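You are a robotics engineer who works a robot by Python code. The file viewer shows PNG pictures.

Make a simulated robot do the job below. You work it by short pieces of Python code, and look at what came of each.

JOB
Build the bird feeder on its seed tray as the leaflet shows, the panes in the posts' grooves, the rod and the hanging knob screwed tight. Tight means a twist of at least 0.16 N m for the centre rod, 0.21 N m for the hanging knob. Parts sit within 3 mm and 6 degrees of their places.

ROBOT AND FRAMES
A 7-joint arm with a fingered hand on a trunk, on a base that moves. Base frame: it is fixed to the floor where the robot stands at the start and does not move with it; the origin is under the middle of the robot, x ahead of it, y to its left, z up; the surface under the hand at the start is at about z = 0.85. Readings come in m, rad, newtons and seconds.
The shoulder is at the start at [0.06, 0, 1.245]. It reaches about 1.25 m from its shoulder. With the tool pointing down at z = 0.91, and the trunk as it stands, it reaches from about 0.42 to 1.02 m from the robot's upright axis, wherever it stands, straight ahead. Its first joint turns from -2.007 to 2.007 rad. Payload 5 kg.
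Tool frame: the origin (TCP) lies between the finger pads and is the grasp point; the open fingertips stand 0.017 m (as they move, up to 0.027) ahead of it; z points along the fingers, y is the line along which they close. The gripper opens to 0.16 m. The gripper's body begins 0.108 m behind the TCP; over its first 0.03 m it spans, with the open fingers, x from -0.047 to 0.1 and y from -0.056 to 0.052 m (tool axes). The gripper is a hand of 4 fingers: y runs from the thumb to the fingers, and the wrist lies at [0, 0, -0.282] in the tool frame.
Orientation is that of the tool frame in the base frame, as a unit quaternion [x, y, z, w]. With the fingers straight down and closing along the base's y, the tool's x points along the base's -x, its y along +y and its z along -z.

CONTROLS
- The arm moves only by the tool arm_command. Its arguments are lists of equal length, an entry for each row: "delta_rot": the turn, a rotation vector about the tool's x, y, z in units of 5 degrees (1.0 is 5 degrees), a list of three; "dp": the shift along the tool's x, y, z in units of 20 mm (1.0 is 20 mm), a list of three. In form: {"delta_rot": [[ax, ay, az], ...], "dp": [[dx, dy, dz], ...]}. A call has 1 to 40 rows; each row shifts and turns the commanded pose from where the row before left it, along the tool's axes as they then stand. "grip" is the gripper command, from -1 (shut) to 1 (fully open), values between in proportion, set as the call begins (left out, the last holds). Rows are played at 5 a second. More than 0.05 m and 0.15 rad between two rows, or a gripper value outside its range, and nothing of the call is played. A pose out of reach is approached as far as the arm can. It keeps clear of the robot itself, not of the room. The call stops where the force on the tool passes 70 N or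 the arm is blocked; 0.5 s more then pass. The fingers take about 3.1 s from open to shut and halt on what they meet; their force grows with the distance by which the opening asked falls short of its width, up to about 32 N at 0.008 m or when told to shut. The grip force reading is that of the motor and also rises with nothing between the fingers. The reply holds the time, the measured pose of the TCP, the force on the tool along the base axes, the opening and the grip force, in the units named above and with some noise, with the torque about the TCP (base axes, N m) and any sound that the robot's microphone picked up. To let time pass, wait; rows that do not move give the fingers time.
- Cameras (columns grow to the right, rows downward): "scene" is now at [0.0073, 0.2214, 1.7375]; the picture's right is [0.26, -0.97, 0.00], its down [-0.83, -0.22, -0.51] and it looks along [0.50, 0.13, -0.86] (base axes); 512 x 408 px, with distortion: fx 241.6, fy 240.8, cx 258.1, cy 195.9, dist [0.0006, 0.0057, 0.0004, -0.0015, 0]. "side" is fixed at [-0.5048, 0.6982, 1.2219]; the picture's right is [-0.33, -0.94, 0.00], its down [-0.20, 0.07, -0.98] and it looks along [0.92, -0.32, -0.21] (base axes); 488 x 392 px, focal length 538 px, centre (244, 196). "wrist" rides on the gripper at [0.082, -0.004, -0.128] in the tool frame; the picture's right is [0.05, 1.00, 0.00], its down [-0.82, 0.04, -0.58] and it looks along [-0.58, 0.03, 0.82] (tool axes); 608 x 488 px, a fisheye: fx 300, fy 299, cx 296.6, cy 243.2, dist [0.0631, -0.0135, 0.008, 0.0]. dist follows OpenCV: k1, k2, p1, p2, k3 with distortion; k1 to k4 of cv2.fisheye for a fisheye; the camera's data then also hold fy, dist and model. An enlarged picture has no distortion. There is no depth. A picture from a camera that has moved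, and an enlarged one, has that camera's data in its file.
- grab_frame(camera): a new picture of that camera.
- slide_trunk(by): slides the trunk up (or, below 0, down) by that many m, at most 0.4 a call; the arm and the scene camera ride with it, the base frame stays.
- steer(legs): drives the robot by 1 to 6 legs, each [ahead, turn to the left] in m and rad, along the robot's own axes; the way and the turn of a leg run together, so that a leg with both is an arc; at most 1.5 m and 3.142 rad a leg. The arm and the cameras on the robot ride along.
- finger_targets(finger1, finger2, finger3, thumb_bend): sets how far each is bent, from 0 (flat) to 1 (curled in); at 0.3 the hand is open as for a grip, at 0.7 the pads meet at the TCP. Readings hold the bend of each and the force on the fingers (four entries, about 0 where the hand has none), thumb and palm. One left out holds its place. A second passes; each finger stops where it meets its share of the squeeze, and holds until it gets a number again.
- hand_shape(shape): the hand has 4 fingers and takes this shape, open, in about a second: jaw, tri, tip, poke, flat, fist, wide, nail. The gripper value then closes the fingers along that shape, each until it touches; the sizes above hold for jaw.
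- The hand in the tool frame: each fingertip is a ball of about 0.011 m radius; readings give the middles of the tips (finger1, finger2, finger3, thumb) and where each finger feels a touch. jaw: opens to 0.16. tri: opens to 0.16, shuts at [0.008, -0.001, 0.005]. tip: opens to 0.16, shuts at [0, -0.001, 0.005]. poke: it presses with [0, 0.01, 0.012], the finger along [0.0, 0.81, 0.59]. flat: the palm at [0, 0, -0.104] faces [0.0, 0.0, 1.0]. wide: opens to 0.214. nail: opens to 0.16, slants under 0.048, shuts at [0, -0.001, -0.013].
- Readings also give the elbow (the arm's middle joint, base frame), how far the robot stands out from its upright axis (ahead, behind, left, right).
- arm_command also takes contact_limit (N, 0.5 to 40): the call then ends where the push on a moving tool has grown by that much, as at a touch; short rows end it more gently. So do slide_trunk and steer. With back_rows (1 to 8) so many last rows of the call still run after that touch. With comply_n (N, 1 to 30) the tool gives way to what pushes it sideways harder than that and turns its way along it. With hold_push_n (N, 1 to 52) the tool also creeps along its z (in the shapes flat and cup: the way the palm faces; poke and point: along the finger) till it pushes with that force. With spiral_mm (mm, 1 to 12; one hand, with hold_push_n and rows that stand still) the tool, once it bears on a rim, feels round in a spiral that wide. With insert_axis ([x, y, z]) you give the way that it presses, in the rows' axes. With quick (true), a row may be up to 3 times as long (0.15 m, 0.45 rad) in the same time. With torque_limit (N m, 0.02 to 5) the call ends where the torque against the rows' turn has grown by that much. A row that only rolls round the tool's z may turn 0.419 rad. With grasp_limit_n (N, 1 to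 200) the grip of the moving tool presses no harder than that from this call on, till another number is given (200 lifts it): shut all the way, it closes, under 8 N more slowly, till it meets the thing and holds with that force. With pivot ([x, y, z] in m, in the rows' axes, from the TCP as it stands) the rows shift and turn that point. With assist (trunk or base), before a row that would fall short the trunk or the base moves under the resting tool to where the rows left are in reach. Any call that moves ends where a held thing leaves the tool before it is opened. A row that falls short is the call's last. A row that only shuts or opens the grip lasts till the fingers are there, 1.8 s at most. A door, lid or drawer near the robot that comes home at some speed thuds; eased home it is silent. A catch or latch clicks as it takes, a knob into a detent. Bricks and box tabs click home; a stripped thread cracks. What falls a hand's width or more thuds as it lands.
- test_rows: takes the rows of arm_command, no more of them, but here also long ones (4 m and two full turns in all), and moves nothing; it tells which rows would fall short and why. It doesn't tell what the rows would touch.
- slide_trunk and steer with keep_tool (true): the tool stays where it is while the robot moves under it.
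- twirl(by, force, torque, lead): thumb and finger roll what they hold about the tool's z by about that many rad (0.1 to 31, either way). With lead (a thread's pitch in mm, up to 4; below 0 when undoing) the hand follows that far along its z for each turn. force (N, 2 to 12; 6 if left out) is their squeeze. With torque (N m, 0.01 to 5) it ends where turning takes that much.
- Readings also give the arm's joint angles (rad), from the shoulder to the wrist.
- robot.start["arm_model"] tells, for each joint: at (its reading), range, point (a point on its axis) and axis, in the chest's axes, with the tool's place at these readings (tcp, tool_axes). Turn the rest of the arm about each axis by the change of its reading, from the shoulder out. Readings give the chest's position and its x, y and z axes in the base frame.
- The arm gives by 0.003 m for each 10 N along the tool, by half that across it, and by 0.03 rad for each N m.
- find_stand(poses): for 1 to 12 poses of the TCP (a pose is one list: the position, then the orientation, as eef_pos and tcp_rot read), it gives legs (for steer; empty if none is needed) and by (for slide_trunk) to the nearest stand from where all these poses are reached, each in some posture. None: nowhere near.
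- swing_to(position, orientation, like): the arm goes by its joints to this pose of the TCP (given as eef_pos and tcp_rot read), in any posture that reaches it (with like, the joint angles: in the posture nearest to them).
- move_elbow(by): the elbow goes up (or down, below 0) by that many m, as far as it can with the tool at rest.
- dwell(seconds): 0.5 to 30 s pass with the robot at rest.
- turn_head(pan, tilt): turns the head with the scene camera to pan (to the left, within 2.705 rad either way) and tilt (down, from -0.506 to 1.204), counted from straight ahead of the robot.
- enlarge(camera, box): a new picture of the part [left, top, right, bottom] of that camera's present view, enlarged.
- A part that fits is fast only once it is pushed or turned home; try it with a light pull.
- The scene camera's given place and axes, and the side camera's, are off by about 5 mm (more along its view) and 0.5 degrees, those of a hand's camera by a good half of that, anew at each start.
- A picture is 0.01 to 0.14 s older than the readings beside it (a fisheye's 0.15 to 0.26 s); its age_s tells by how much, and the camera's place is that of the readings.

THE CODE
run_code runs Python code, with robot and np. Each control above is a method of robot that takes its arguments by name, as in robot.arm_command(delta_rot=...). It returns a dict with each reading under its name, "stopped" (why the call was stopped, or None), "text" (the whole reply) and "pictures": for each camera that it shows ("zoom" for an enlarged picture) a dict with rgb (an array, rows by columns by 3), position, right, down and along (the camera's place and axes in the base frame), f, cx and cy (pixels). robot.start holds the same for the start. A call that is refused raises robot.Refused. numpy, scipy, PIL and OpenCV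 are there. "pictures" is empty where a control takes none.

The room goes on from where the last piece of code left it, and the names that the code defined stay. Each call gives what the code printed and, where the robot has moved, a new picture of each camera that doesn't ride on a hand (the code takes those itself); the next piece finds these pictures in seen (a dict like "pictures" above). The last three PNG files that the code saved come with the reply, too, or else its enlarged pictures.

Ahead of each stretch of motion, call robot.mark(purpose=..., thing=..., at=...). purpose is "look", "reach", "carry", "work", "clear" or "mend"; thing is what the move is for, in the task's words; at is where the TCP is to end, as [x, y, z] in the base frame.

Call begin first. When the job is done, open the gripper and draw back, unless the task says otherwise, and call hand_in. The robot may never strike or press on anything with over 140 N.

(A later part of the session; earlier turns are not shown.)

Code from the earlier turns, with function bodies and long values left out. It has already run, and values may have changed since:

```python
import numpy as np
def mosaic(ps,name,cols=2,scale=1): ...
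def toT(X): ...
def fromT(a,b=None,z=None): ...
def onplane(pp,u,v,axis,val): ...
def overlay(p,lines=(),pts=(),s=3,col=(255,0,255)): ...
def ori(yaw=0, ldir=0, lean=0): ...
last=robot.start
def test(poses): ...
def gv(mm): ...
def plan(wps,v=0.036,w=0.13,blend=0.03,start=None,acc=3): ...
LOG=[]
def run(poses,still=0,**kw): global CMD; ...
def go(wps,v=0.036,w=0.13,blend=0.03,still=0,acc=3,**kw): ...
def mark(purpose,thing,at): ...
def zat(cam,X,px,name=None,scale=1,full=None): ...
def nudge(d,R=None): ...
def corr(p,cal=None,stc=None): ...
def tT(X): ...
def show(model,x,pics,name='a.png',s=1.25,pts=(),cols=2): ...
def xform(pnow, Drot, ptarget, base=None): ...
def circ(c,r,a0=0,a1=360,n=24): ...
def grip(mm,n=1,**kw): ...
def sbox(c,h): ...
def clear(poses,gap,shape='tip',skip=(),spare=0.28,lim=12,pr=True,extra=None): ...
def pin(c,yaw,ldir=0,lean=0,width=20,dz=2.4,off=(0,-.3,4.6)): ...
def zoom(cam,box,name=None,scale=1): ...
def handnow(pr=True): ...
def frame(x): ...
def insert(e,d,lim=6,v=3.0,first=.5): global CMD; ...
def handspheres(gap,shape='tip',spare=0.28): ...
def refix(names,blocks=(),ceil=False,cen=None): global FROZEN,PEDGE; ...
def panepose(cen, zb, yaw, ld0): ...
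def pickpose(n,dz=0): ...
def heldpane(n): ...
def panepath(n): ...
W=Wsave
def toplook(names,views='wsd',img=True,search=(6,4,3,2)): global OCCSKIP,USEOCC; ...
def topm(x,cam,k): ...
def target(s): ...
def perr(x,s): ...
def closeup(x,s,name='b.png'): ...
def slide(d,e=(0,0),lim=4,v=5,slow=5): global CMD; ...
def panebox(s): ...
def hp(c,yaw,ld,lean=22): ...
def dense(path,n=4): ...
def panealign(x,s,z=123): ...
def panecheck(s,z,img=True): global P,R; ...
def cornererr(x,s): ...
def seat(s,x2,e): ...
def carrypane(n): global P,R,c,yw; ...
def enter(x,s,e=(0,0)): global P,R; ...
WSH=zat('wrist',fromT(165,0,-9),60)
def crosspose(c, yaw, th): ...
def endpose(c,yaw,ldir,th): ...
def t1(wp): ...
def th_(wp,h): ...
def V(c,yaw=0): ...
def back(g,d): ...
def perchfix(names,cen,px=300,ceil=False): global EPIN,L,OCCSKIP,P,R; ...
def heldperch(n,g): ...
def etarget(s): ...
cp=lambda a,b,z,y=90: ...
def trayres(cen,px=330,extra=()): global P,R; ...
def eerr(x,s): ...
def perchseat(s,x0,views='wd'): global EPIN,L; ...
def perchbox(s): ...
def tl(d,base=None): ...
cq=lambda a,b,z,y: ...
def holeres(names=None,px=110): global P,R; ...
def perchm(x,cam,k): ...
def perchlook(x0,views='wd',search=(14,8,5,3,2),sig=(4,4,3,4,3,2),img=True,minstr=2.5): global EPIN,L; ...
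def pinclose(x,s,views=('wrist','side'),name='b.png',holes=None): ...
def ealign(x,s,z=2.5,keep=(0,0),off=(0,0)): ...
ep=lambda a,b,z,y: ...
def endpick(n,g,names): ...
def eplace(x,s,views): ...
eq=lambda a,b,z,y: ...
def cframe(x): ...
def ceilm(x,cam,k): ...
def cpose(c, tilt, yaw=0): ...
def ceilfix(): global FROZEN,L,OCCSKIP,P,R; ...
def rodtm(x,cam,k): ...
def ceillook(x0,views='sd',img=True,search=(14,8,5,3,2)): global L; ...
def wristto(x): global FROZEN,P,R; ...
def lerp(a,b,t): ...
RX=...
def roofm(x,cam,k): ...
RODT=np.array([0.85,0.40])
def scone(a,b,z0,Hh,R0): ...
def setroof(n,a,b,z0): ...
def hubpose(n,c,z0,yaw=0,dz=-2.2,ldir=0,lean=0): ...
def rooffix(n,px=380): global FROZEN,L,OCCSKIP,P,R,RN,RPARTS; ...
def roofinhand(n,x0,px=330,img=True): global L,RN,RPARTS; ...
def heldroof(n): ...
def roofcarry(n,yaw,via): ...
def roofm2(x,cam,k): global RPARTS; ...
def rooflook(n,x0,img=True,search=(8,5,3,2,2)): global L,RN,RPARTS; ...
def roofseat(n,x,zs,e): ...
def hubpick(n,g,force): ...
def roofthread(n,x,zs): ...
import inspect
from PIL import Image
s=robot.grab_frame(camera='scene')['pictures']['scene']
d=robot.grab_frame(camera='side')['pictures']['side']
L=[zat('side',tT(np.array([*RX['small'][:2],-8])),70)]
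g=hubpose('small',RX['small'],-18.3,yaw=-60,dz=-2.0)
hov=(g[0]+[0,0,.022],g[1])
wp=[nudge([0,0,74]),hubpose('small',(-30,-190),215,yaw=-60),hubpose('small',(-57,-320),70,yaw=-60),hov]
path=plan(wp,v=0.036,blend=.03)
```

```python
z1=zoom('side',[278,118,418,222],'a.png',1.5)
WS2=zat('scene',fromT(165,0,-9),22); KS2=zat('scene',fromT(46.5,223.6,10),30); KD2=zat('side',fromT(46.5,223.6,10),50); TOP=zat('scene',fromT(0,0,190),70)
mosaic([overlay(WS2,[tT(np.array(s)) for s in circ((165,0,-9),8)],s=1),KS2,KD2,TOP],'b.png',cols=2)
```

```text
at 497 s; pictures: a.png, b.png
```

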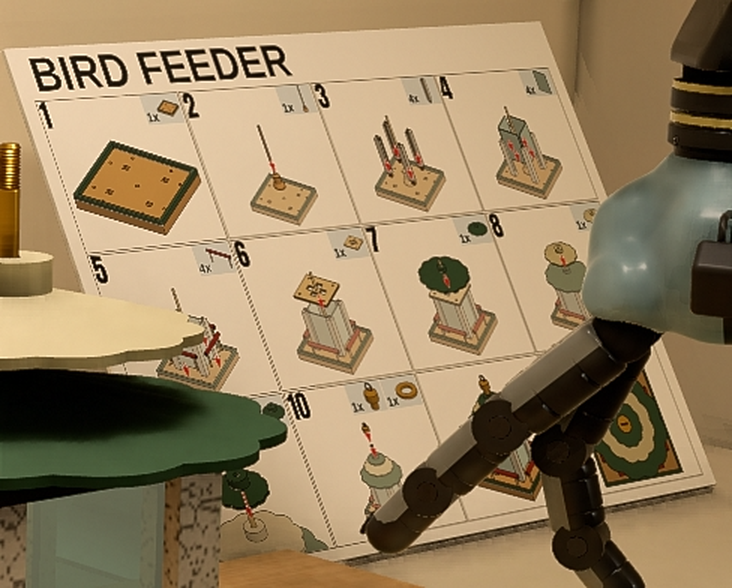

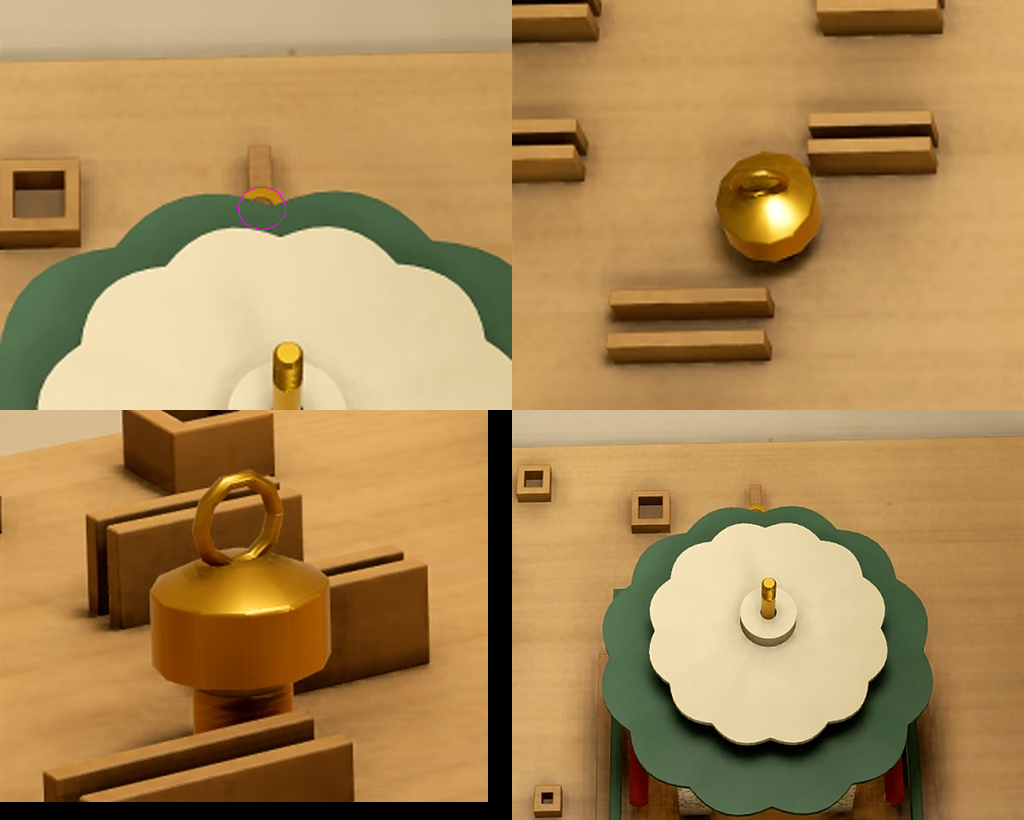

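```python
mark('reach','small roof',g[0])
ok=hubpick('small',g,26)
print(ok)
if ok:
    mark('carry','small roof',fromT(0,0,222))
    r=go([nudge([0,0,22])],still=3)
    xs_=roofinhand('small',[RX['small'][0],RX['small'][1],4,0,0,0])
```

```text
t 498.2 T [ -58.9 -330.5   10.4] yaw -59.85 ldir -140 lean 1.17 | err mm [-0.7 -1.2  0.1] F [-0.6 -0.7  0.5] M [ 0.01 -0.01  0.  ] gap 43.2 gf 0.1 
   > joints allow a turn about the tool's z of: [5.585, -1.92]
t 498.7 T [ -58.8 -330.5   10.5] yaw -59.85 ldir -140 lean 1.17 | err mm [-0.6 -1.3  0.2] F [ 0.9  0.2 -0.4] M [-0.01 -0.04  0.  ] gap 43.2 gf 0.0 
   > mean force: [0.0, 0.2, -0.07]
   > joints allow a turn about the tool's z of: [5.585, -1.92]
fit [ 0.51  0.22 -0.62  0.13  0.82  1.08] sd [0.03 0.04 0.08 0.87 0.93 1.04] n [687] med px 0.15 inl 640
  true hand [ -58.47 -329.38    9.84] yaw -59.76 ldir -136 lean 1.24 | cam-read [ -58.98 -329.6    10.46] | cmd [ -58.22 -329.22   10.27] yaw -60.00 ldir -150 lean 1.15
hub top in tool [ 0.01 -1.25  1.98] [0.0, 0.1, 0.1, 0.0, 0.1, 0.0]
t 501.1 T [ -58.8 -330.5   10.7] yaw -59.85 ldir -140 lean 1.17 | err mm [-0.6 -1.3  0.4] F [-0.5 -1.  -0.2] M [ 0.02 -0.01 -0.01] gap 26.1 gf 26.0 
   > mean force: [0.1, 0.03, 0.84]
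   > touch: [-, [0.0001, 0.0146, 0.0064], -, [-0.0007, -0.0172, 0.0056]]
   > joints allow a turn about the tool's z of: [5.585, -1.92]
[[0.0304, 0.1003, 0.0032], [-0.001, 0.0228, 0.0065], [-0.0303, 0.0996, 0.003], [0.0, -0.026, 0.0035]] [0.1, 24.8, 0.0, 0.0, 24.8, 0.0] [0.23, 0.64, 0.23, 0.63]
True
t 502.2 T [ -59.4 -330.6   32.9] yaw -59.85 ldir -140 lean 1.17 | err mm [-1.2 -1.4  0.6] F [ 0.5 -0.1  0.1] M [ 0.01 -0.   -0.04] gap 26.1 gf 26.0 
   > mean force: [-0.09, -0.15, -0.28]
   > touch: [-, [0.0005, 0.0147, 0.0073], -, [0.0001, -0.018, 0.0055]]
   > joints allow a turn about the tool's z of: [5.585, -2.094]
fit [ -60.34 -331.81    4.52    0.77    0.25   -0.65] sd [0.09 0.11 0.2  0.21 0.18 0.27] n [154] med px 0.11 inl 142
  hub top in tool [-0.07 -0.79  2.08] axis in tool (deg) [0.03 1.96]
at 502 s; pictures: scene, side, a.png
```

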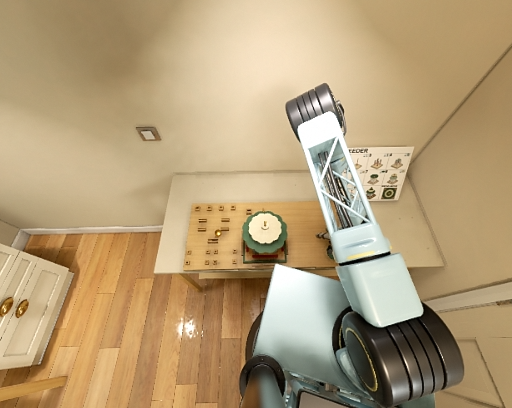

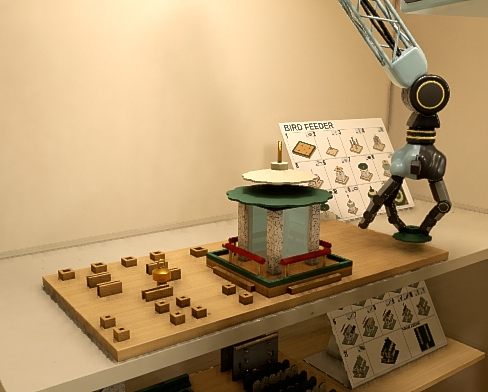

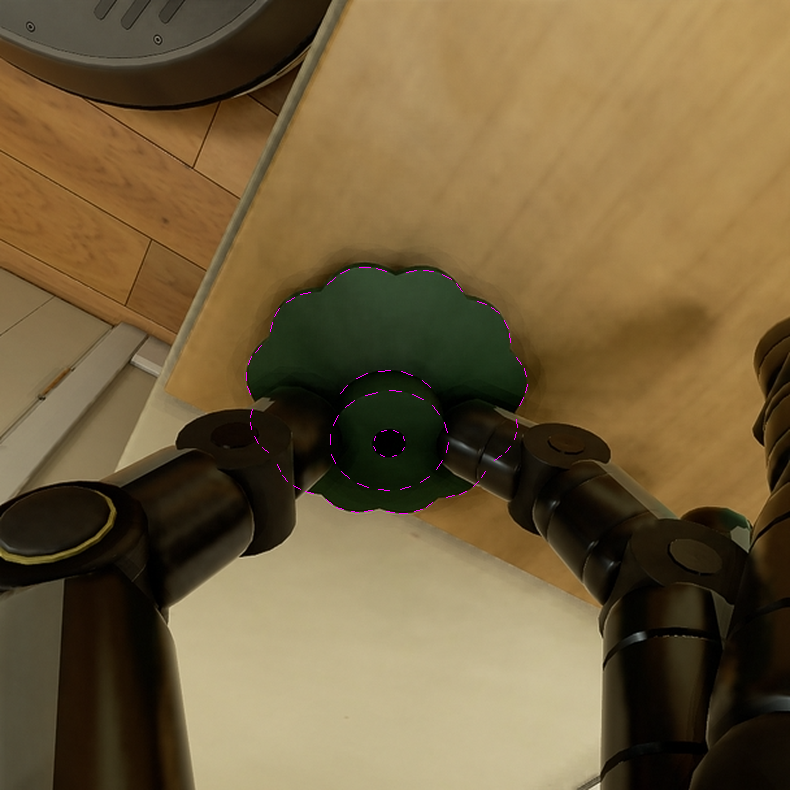

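```python
r=roofcarry('small',-60,[((-52,-300),150),((-18,-120),262)])
x=rooflook('small',[.8,.4,242,0,0,0])
```

```text
clear: [('held', 'rod', 9.9, 71)]
18 every row is in reach
t 507.1 T [  1.8   1.4 273.1] yaw -60.32 ldir -140 lean 1.17 | err mm [-0.4  0.2  1.5] F [-0.3 -0.3 -1. ] M [ 0.   -0.02 -0.01] gap 26.1 gf 26.0 
   > mean force: [0.11, -0.04, -0.28]
   > touch: [-, [0.0005, 0.0152, 0.0062], -, [0.0002, -0.0179, 0.0052]]
   > joints allow a turn about the tool's z of: [1.047, -5.76]
fit [  2.23  -0.38 244.65   0.76   0.08  -1.34] sd [0.14 0.17 0.29 0.23 0.19 0.38] n [140] med px 0.19 inl 122
  hub top in tool [ 0.14 -0.7   1.78] axis in tool (deg) [-0.2   1.94]
fit [  2.95   0.59 243.91   0.9    0.17  -1.23] sd [0.05 0.07 0.04 0.06 0.05 0.19] n [82, 107, 109] med px 0.12 inl 287
at 507 s; pictures: scene, side, a.png
```

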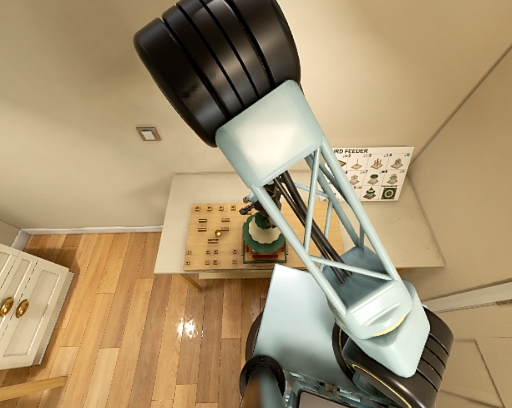

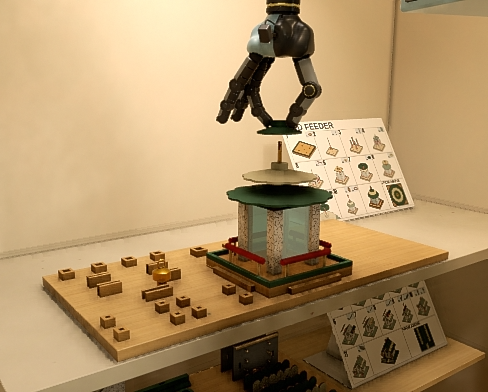

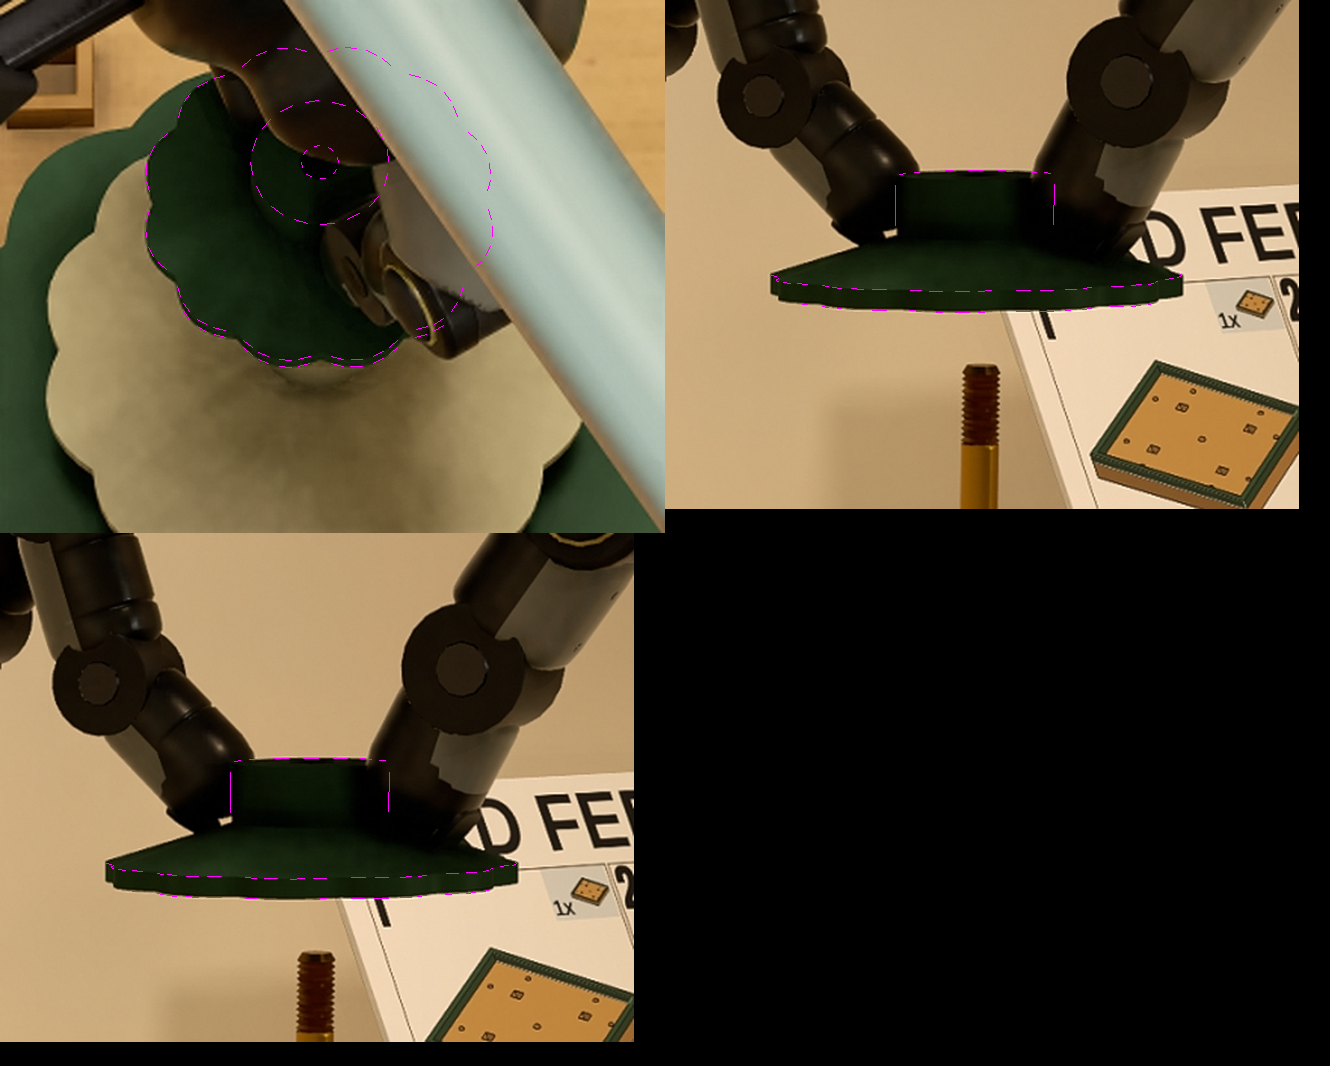

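```python
c_,M_=frame(x)
e=x[:2]-RODT; k=1+0.4/np.linalg.norm(e)
tgt=np.r_[x[:2]-e*k,235]
q=xform(c_,M_.T,tgt)
r=go([(q[0]+[0,0,.004],q[1]),q],v=0.005,acc=2,still=5,blend=.002)
x=rooflook('small',[.85,.4,235,0,0,0]); e=x[:2]-RODT; print('left',e.round(2))
if np.linalg.norm(e)<1.6:
    d=min(45,x[2]-192-8); r=insert(e*.85,d,lim=3,v=4.5,first=.8)
    if r['stopped']: x=rooflook('small',[.85,.4,232,0,0,0])
    else:
        x[2]-=d; x=roofseat('small',x,192,(0.2,0.1))
```

```text
t 508.8 T [ -0.4   0.5 264.2] yaw -58.87 ldir -150 lean 1.85 | err mm [ 0.4 -0.4  1.6] F [-0.4  0.3 -0.1] M [ 0.02  0.02 -0.02] gap 26.1 gf 26.5 
   > mean force: [0.19, 0.11, -0.25]
   > touch: [-, [-0.0002, 0.0151, 0.0075], -, [-0.0001, -0.0182, 0.0044]]
   > joints allow a turn about the tool's z of: [1.222, -5.76]
fit [ -0.29  -0.35 236.02   0.1    0.2    0.03] sd [0.13 0.15 0.26 0.23 0.19 0.37] n [142] med px 0.20 inl 127
  hub top in tool [ 0.01 -0.68  2.02] axis in tool (deg) [-0.15  1.96]
fit [  0.79  -0.13 234.81   0.21   0.2    0.27] sd [0.05 0.07 0.04 0.06 0.05 0.19] n [80, 104, 102] med px 0.12 inl 278
left [-0.06 -0.53]
t 511.4 T [ -0.3  -0.6 228.5] yaw -58.73 ldir -153 lean 1.90 | err mm [ 0.5 -1.9  0.7] F [-1.3 -0.5  0. ] M [ 0.01 -0.   -0.02] gap 25.8 gf 25.5 
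   > touch: [-, [0.0001, 0.0149, 0.0071], -, [-0.0003, -0.0177, 0.0052]]
   > joints allow a turn about the tool's z of: [1.222, -5.76]
   went down 35.7
t 513.2 T [ -1.1  -0.2 221.1] yaw -58.87 ldir -150 lean 1.85 | err mm [0. 0. 0.] F [-0.4 -0.5  2.4] M [-0.02 -0.    0.02] gap 25.8 gf 25.8 STOP: stopped in row 5: the force on the tool changed by as much as was asked; the commanded pose now lies on the row's line, as far along as the tool got
   > touch: [-, [-0.0002, 0.0153, 0.0073], -, [0.0004, -0.0183, 0.0055]]
   > joints allow a turn about the tool's z of: [1.222, -5.76]
   > stopped in row 5: the force on the tool changed by as much as was asked; the commanded pose now lies on the row's line, as far along as the tool got
   went down 7.4
t 513.6 T [ -1.1  -0.1 221.1] yaw -58.87 ldir -150 lean 1.85 | err mm [-0.2 -1.3  0.7] F [-0.1  0.1  0.4] M [ 0.03 -0.04  0.01] gap 25.8 gf 25.8 
   > mean force: [-0.08, -0.31, 1.32]
   > touch: [-, [-0.0004, 0.0161, 0.0072], -, [-0.0001, -0.0181, 0.0049]]
   > joints allow a turn about the tool's z of: [1.222, -5.76]
fit [ -0.17  -0.31 191.06  -0.09   0.1   -0.04] sd [0.11 0.11 0.21 0.28 0.21 0.31] n [122] med px 0.15 inl 108
  hub top in tool [-0.01 -0.67  2.2 ] axis in tool (deg) [-0.15  1.86]
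fit [  0.67   0.08 191.47   0.19   0.12   0.23] sd [0.06 0.07 0.04 0.07 0.06 0.19] n [76, 111, 109] med px 0.14 inl 272
at 514 s; pictures: scene, side, a.png
```

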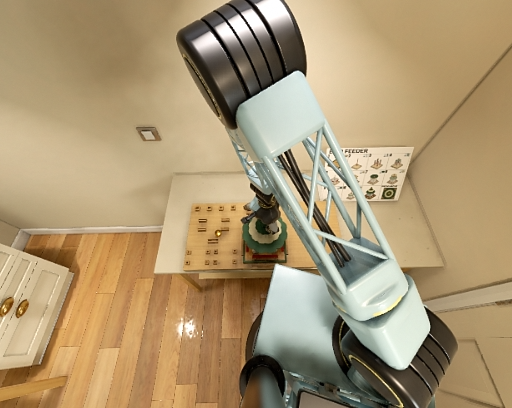

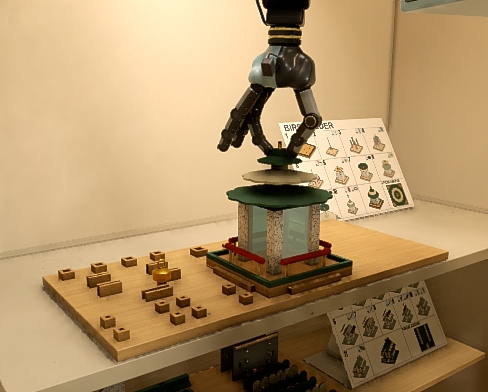

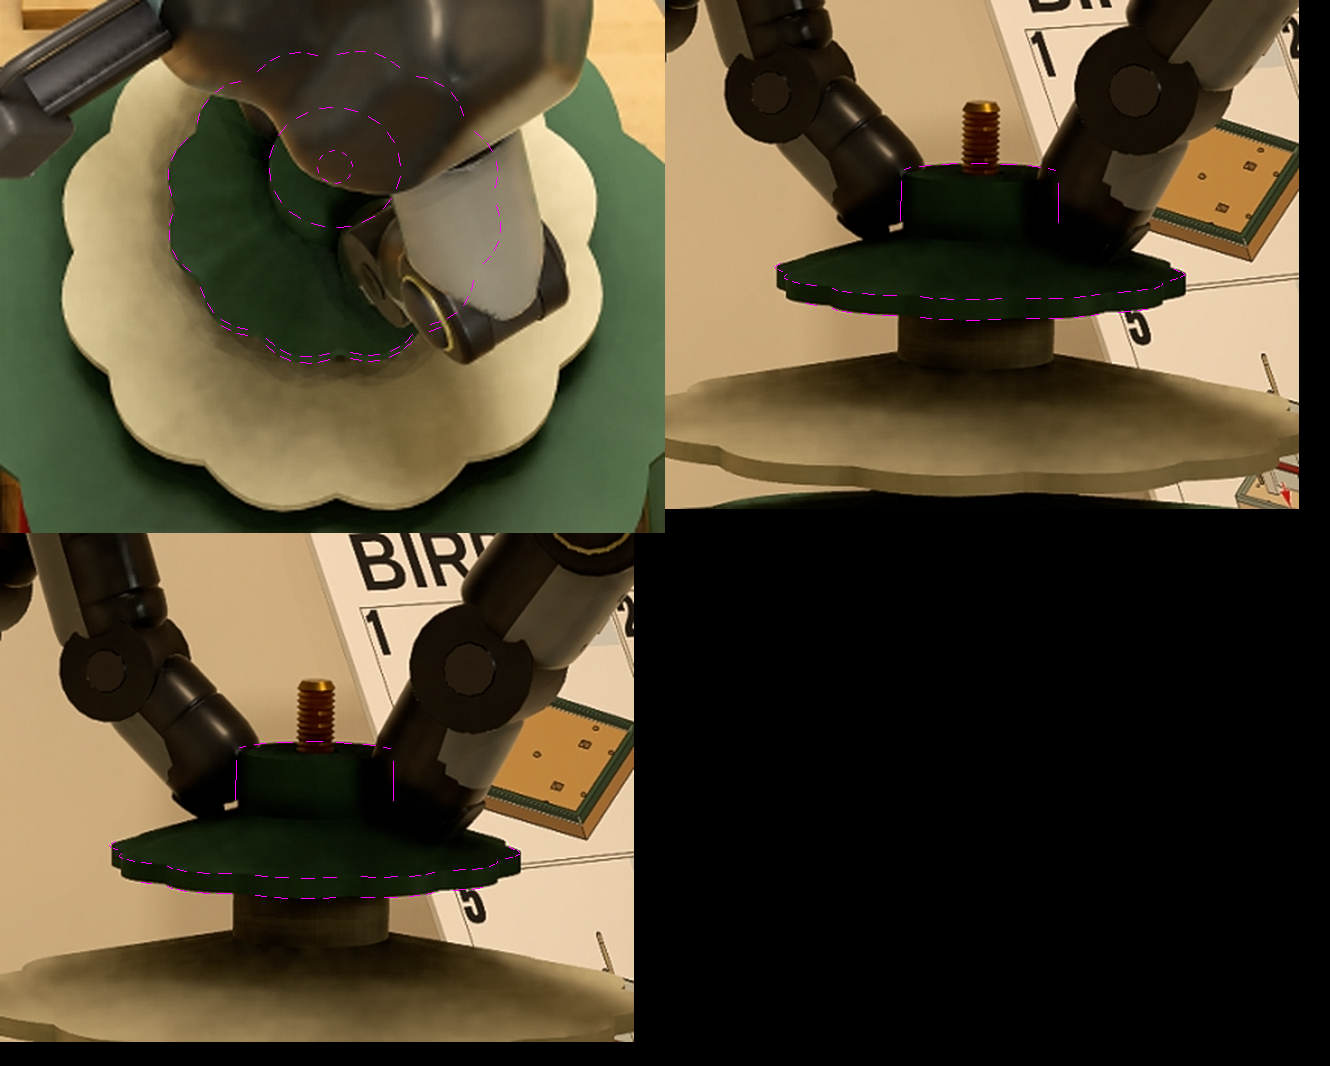

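```python
print(type(WSH))
def asl(v): return v if isinstance(v,(list,tuple)) else [v]
ims=[]
for p in asl(WSH):
    print(p['cam'],p['st'],p['rgb'].shape,toT(corr(p)['position']).round(0),p['f'])
    ims.append(overlay(p,[tT(np.array(s)) for s in circ((165,0,-9),8)],s=1.5))
mosaic(ims,'a.png',cols=2)
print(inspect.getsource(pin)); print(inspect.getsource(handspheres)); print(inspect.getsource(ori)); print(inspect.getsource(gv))
```

```text
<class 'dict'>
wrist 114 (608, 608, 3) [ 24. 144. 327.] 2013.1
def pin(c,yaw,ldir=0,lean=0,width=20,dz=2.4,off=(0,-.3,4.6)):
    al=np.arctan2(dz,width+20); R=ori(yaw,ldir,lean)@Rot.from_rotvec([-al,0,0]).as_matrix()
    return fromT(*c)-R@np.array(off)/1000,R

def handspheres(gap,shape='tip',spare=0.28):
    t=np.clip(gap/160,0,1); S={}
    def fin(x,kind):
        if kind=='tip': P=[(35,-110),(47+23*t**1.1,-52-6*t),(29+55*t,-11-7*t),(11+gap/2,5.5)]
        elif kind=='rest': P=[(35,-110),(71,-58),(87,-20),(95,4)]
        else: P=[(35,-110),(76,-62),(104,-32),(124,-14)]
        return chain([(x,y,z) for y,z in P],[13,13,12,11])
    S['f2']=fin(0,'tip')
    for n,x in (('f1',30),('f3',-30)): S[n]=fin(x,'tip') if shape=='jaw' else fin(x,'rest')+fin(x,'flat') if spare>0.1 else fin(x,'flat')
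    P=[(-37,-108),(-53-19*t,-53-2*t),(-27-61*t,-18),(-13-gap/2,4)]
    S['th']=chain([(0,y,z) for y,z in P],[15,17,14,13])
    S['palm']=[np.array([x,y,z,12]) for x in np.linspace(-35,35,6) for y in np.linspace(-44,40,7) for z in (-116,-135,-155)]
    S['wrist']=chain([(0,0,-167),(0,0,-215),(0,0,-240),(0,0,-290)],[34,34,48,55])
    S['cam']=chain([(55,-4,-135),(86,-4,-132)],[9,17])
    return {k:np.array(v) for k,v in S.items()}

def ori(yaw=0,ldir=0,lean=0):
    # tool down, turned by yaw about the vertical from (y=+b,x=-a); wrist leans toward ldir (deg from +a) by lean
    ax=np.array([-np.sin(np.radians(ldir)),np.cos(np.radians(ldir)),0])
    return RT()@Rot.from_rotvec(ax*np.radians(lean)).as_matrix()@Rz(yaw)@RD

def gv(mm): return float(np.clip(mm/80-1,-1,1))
at 514 s; pictures: a.png
```

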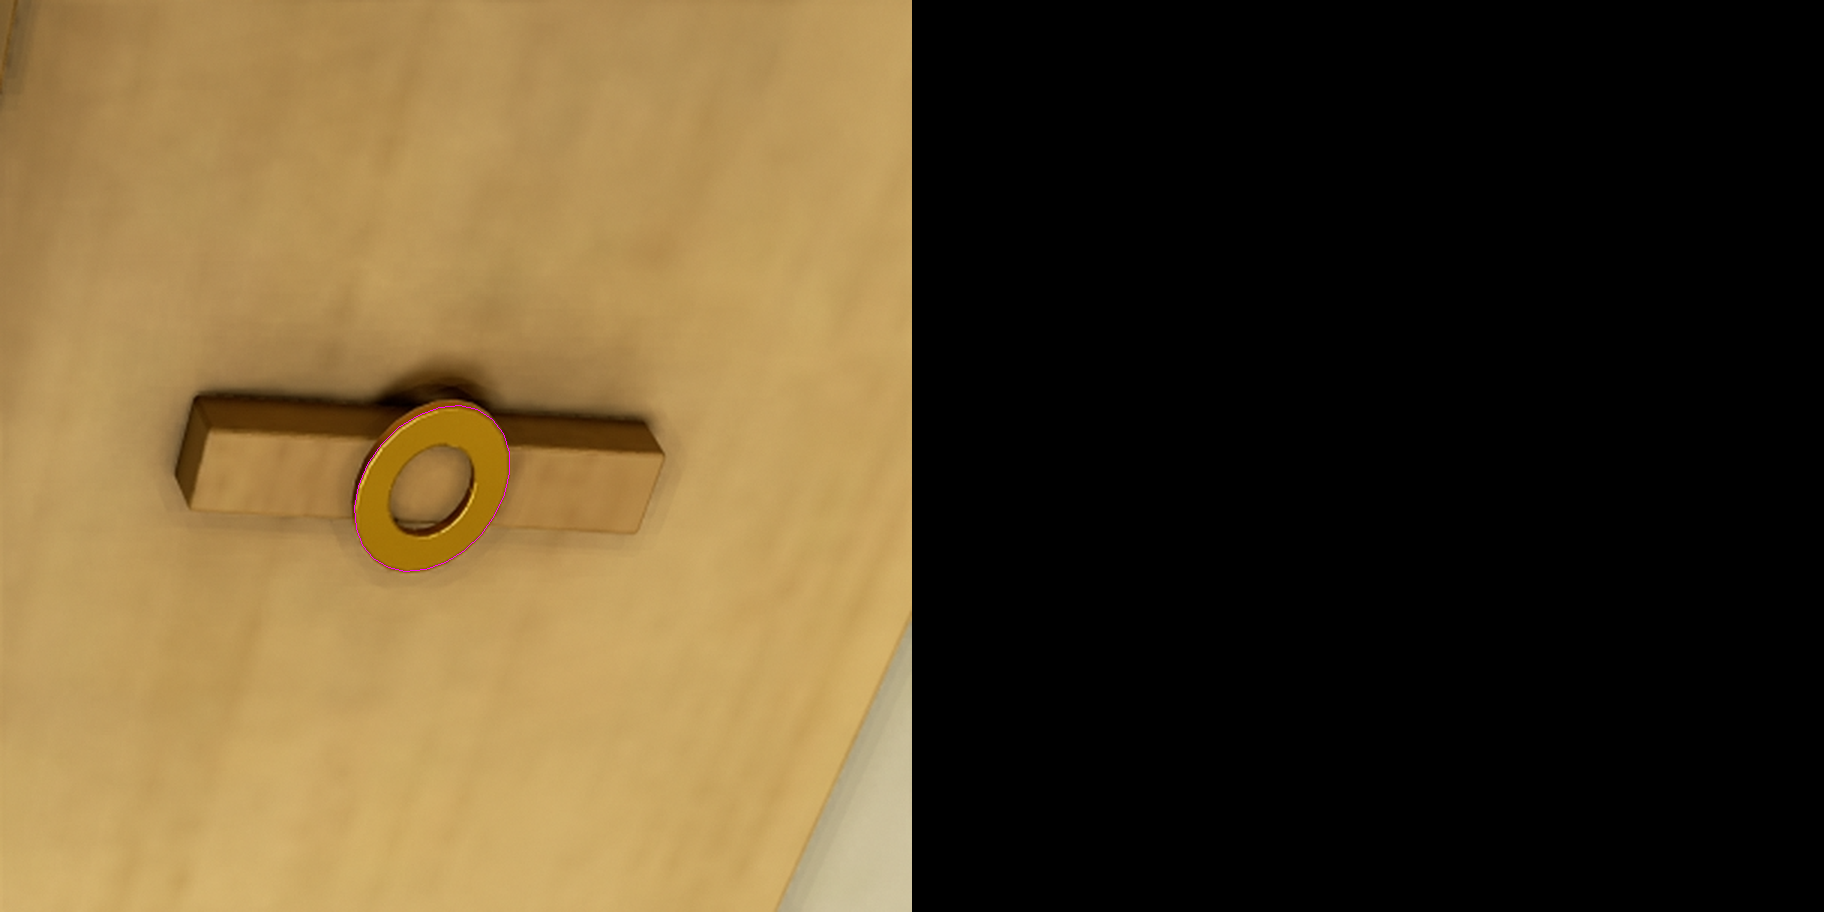

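```python
pp=(WSH,1.5,0,0)
print('bottom corners',onplane(pp,196,395,2,-18.3),onplane(pp,176,474,2,-18.3),onplane(pp,644,421,2,-18.3))
for z in (-12.3,-11.3,-10.3,-9.3):
    print(z,onplane(pp,210,431,2,z),onplane(pp,190,509,2,z),onplane(pp,664,455,2,z),onplane(pp,638,533,2,z))
Pc,Rc=handnow()
tips=np.array(last['fingertips'])
def gam(p,g=.45):
    q=dict(p); q['rgb']=(255*(p['rgb']/255.)**g).astype('uint8'); return q
ims=[]
for i,rr in ((1,11),(3,13)):
    X=Pc+Rc@tips[i]
    z=zat('side',X,24); cam=corr(z)['position']; v=(X-cam)/np.linalg.norm(X-cam); e1=np.cross(v,[0,0,1]); e1/=np.linalg.norm(e1); e2=np.cross(v,e1)
    ring=[X+rr/1000*(np.cos(t)*e1+np.sin(t)*e2) for t in np.linspace(0,6.283,40)]
    ims.append(overlay(gam(z),[ring],pts=[X],s=1.4))
z=zat('side',fromT(165,0,-9),40); ims.append(overlay(z,[tT(np.array(s)) for s in circ((165,0,-9),8)],s=1.4))
ims.append(gam(zat('wrist',Pc,150)))
mosaic(ims,'a.png',cols=2)
```

```text
bottom corners [140.2   3.8 -18.3] [140.3  -3.8 -18.3] [189.7   3.8 -18.3]
-12.3 [140.7   3.  -12.3] [140.7  -4.5 -12.3] [190.3   3.2 -12.3] [190.7  -4.5 -12.3]
-11.3 [140.3   3.4 -11.3] [140.4  -4.  -11.3] [189.8   3.6 -11.3] [190.2  -4.  -11.3]
-10.3 [140.    3.8 -10.3] [140.   -3.6 -10.3] [189.4   4.  -10.3] [189.7  -3.6 -10.3]
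-9.3 [139.6   4.3  -9.3] [139.7  -3.2  -9.3] [188.9   4.4  -9.3] [189.2  -3.2  -9.3]
  true hand [  0.3    0.06 219.42] yaw -58.79 ldir -157 lean 1.91 | cam-read [  0.3    0.06 219.42] | cmd [ -0.87   1.21 219.31] yaw -58.77 ldir -157 lean 2.03
at 514 s; pictures: a.png
```

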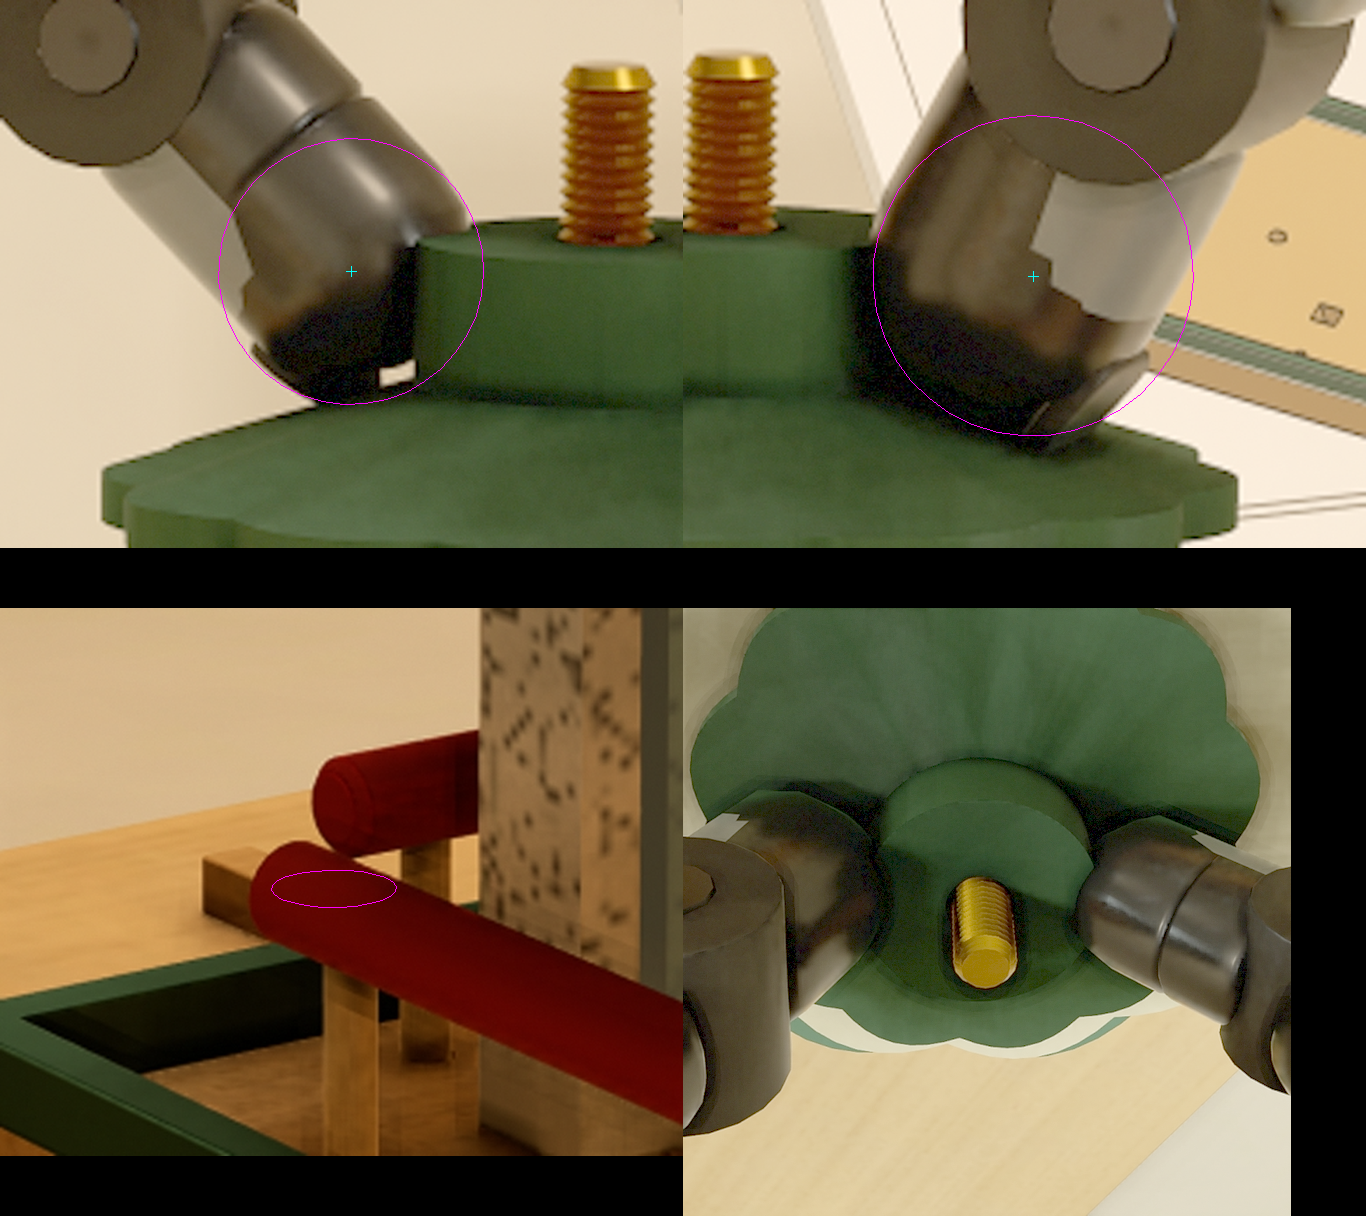

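```python
print(last['joint angles']); print([ (np.round(j['range'],2)) for j in robot.start['arm_model']['joints']] if 'joints' in robot.start['arm_model'] else robot.start['arm_model'].keys())
print([l['fingertips'] for l in LOG if l['shape']=='tip' and 0.012<l['finger_gap']<0.018][-3:])
print([(round(l['finger_gap']*1000,1),l['fingertips'][1],l['fingertips'][3]) for l in LOG if l['shape']=='tip' and 0.018<l['finger_gap']<0.034 and l['gripper_force']<1][-6:])
def wpose(c,z,yaw,ldir=0,lean=0): return pin([c[0],c[1],z],yaw,ldir,lean,width=16,dz=1.0,off=(0,-1.0,5.0))
for yaw,ld,le in ((-180,0,0),(-160,0,0),(-150,0,0),(0,0,20),(-20,0,20)):
    g=wpose((165,0),-5,yaw,ld,le); hov=(g[0]+[0,0,.022],g[1])
    wp=[nudge([0,0,40]),wpose((120,0),250,(yaw-60)/2,ld,le/2),wpose((172,0),150,yaw,ld,le),hov,g]
    path=plan(wp,v=0.036,blend=.03)
    print(yaw,le,len(path),t1(path)); o=clear(dense(path)[8:],28,lim=25)
```

```text
[-1.026, 0.777, -0.312, 2.302, -1.817, -0.222, 1.796]
dict_keys(['at', 'range', 'point', 'axis', 'slides', 'tcp', 'tool_axes'])
[[[0.0292, 0.1217, -0.0123], [0.0001, 0.0179, 0.0077], [-0.0302, 0.1226, -0.0147], [-0.0003, -0.0203, 0.0035]], [[0.0305, 0.1231, -0.013], [-0.0004, 0.0182, 0.0058], [-0.0302, 0.1212, -0.0117], [-0.0001, -0.0198, 0.0037]], [[0.0301, 0.1244, -0.0149], [-0.0004, 0.0182, 0.0058], [-0.0296, 0.1216, -0.0126], [-0.0001, -0.0198, 0.0037]]]
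[(18.5, [-0.0002, 0.0172, 0.0066], [0.0003, -0.0216, 0.0039]), (33.9, [-0.0001, 0.0267, 0.0064], [-0.0004, -0.0289, 0.0039]), (33.0, [0.0, 0.0276, 0.0061], [0.0002, -0.0285, 0.005]), (31.7, [0.0005, 0.0265, 0.008], [0.0002, -0.0299, 0.005])]
-180 0 24 would fall short: row 12, 13, 14, 15, 16, 17, 18, 19 (row 12: joint 7 at its end (1 is at the shoulder); short by 0.014 m and 0.122 rad; another posture of the arm reaches the last pose; with assist the robot looks for a place from which the rows are in reach)
clear: [('th', 'board', 0.8, 87), ('f2', 'board', 2.7, 87), ('f1', 'board', 6.2, 87), ('f3', 'board', 6.2, 87), ('th', 'rod', 8.6, 8), ('palm', 'big', 17.7, 83), ('f2', 'rod', 18.8, 0), ('th', 'smallhub', 19.0, 0), ('f2', 'smallhub', 22.5, 0), ('f3', 'rimF', 23.5, 87)]
-160 0 22 would fall short: row 12, 13, 14, 15, 16, 17 (row 12: joint 7 at its end (1 is at the shoulder); short by 0.011 m and 0.087 rad; another posture of the arm reaches the last pose; with assist the robot looks for a place from which the rows are in reach)
clear: [('th', 'board', 0.8, 79), ('f2', 'board', 2.7, 79), ('f1', 'board', 6.2, 79), ('f3', 'board', 6.2, 79), ('palm', 'big', 7.9, 79), ('th', 'rod', 8.8, 7), ('th', 'smallhub', 18.4, 0), ('f2', 'rod', 18.7, 0), ('f2', 'smallhub', 22.0, 0)]
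-150 0 20 would fall short: row 12, 13, 14, 15 (row 12: joint 7 at its end (1 is at the shoulder); short by 0.018 m and 0.122 rad; another posture of the arm reaches the last pose; with assist the robot looks for a place from which the rows are in reach)
clear: [('th', 'board', 0.8, 71), ('palm', 'big', 1.1, 71), ('f2', 'board', 2.7, 71), ('f1', 'board', 6.2, 71), ('f3', 'board', 6.2, 71), ('th', 'rod', 9.0, 5), ('th', 'smallhub', 18.7, 0), ('f2', 'rod', 19.7, 0), ('f2', 'smallhub', 22.8, 0)]
0 20 16 every row is in reach
clear: [('f3', 'board', -4.3, 55), ('th', 'board', 0.8, 55), ('f2', 'board', 2.7, 55), ('th', 'rod', 9.4, 1), ('f1', 'board', 16.2, 55), ('th', 'smallhub', 18.4, 0), ('cam', 'big', 19.3, 55), ('f2', 'rod', 21.5, 0), ('f2', 'smallhub', 23.5, 0)]
-20 20 14 every row is in reach
clear: [('f3', 'board', -14.9, 47), ('f2', 'board', -0.3, 47), ('th', 'board', 3.8, 47), ('f1', 'board', 4.4, 47), ('th', 'rod', 8.6, 1), ('th', 'smallhub', 18.4, 0), ('cam', 'big', 22.6, 47), ('f2', 'rod', 23.2, 0), ('f2', 'smallhub', 24.5, 0)]
at 514 s; pictures: scene, side
```

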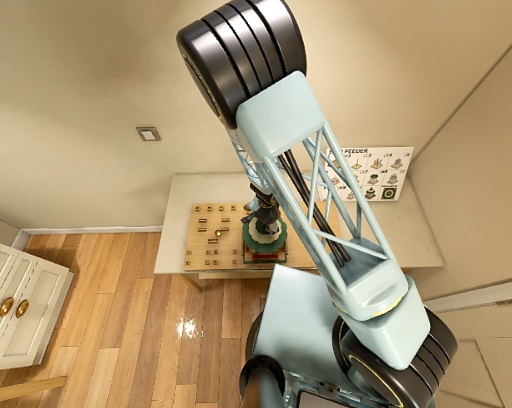

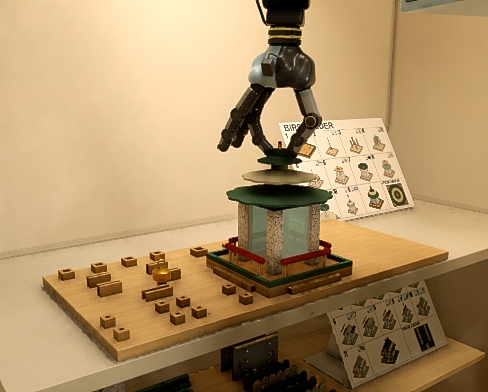

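```python
print(robot.start['arm_model']['range'])
for yaw in (180,165,150):
    g=wpose((165,0),-5,yaw); hov=(g[0]+[0,0,.020],g[1])
    wp=[nudge([0,0,42]),wpose((60,0),268,10),wpose((140,0),255,yaw-50),wpose((180,0),170,yaw),hov,g]
    path=plan(wp,v=0.036,w=.145,blend=.03)
    print(yaw,len(path),t1(path)); o=clear(dense(path)[8:],30,lim=25)
    print(test(path[:-3])[-400:])
```

```text
[[-1.95477, 1.95477], [-0.31416, 2.70526], [-2.56563, 2.56563], [0.03491, 2.56563], [-2.86234, 2.86234], [-2.00713, 2.00713], [-3.00197, 3.00197]]
180 37 every row is in reach
clear: [('th', 'board', 0.7, 139), ('f2', 'board', 2.7, 139), ('f1', 'board', 6.2, 139), ('f3', 'board', 6.2, 139), ('th', 'rod', 15.7, 0), ('palm', 'big', 17.7, 135), ('f2', 'rod', 19.0, 0), ('th', 'smallhub', 21.3, 0), ('f1', 'rod', 21.7, 65), ('f3', 'rimF', 23.5, 139)]
every row is in reach
fingertips at the last pose, as now bent (base frame): [[0.624, 0.275, 0.959], [0.574, 0.34, 0.954], [0.567, 0.258, 0.959], [0.56, 0.386, 0.954]]
165 35 every row is in reach
clear: [('f3', 'rimF', 0.2, 130), ('f3', 'tray', 0.2, 131), ('th', 'board', 0.7, 131), ('f3', 'rimR', 2.3, 130), ('f2', 'board', 2.7, 131), ('f1', 'board', 6.2, 131), ('f3', 'board', 6.2, 131), ('palm', 'big', 12.3, 127), ('th', 'rod', 15.8, 0), ('f3', 'big', 16.9, 127)]
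every row is in reach
fingertips at the last pose, as now bent (base frame): [[0.6, 0.263, 0.959], [0.568, 0.34, 0.954], [0.54, 0.262, 0.959], [0.567, 0.388, 0.955]]
150 34 every row is in reach
clear: [('f3', 'rimF', -12.3, 127), ('f3', 'tray', -12.3, 127), ('f3', 'rimR', -3.5, 127), ('f3', 'perchF', -1.2, 124), ('th', 'board', 0.7, 127), ('f2', 'board', 2.7, 127), ('f3', 'big', 3.9, 116), ('palm', 'big', 4.6, 123), ('f1', 'board', 6.2, 127), ('f3', 'board', 6.2, 127)]
every row is in reach
fingertips at the last pose, as now bent (base frame): [[0.572, 0.259, 0.957], [0.561, 0.341, 0.952], [0.514, 0.273, 0.957], [0.573, 0.387, 0.953]]
at 514 s; pictures: scene, side
```

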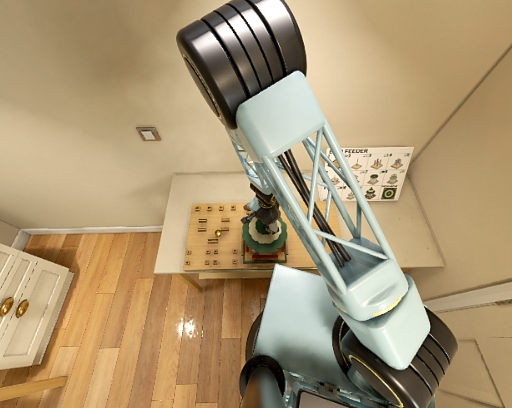

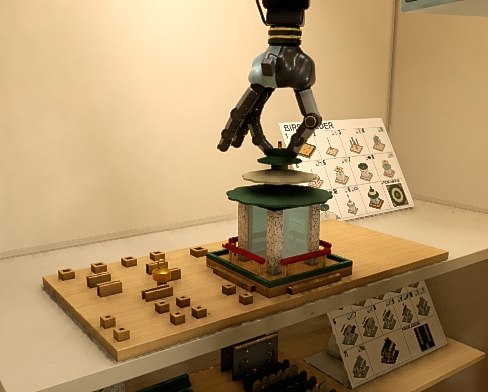

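```python
W['rail']=sbox((165,0,-14.3),(25,3.8,4))
g=wpose((165,0),-5,180); hov=(g[0]+[0,0,.020],g[1])
mark('clear','small roof',nudge([0,0,42])[0])
r=run([],still=2,grip=gv(44))
wp=[nudge([0,0,44]),wpose((60,0),270,10),wpose((140,0),258,130),wpose((182,0),170,180),wpose((170,0),60,180),hov]
path=plan(wp,v=0.036,w=.145,blend=.03)
o=clear(dense(path)[6:],44,lim=25); print(len(path),t1(path)); print([toT(p[0]).round(0) for p in path[:5]])
mark('reach','washer',g[0])
if r['finger_gap']>0.039 and len(path)<=40:
    r=run(path,still=min(5,40-len(path)))
    print(r['elbow'],r['joint angles'])
    L=[zat('wrist',fromT(165,0,-9),170)]
    overlay(L[0],[tT(np.array(s)) for s in circ((165,0,-8.8),8)],s=1.6).save('a.png')
```

```text
t 515.5 T [ -1.    0.  220.8] yaw -58.87 ldir -150 lean 1.85 | err mm [-0.2 -1.2  1.5] F [-0.5  0.4 -0.4] M [-0.05  0.04 -0.01] gap 45.5 gf 0.1 
   > mean force: [0.14, 0.02, 0.64]
   > joints allow a turn about the tool's z of: [1.222, -5.76]
clear: [('palm', 'big', 17.8, 141), ('th', 'smallhub', 18.2, 0), ('f2', 'smallhub', 19.3, 0), ('th', 'rod', 19.3, 0), ('f2', 'rod', 20.3, 0), ('th', 'board', 20.6, 141), ('f2', 'board', 22.9, 141), ('f1', 'rod', 24.2, 68)]
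37 every row is in reach
[array([ -1.,   1., 231.]), array([ -0.,   1., 253.]), array([  5.,   1., 264.]), array([ 12.,   1., 266.]), array([ 19.,   1., 267.])]
t 523.7 T [164.9  -3.9  19.9] yaw 179.80 ldir 85 lean 1.72 | err mm [-0.1 -3.1 -0.1] F [-0.1  0.   0.4] M [-0.04  0.01  0.  ] gap 45.5 gf 0.0 
   > mean force: [-0.01, 0.24, -0.19]
   > joints allow a turn about the tool's z of: [5.236, -1.396]
[0.4023, 0.3455, 1.6247] [-0.812, 1.251, -0.22, 1.702, -2.412, -0.279, -1.827]
at 524 s; pictures: scene, side, a.png
```

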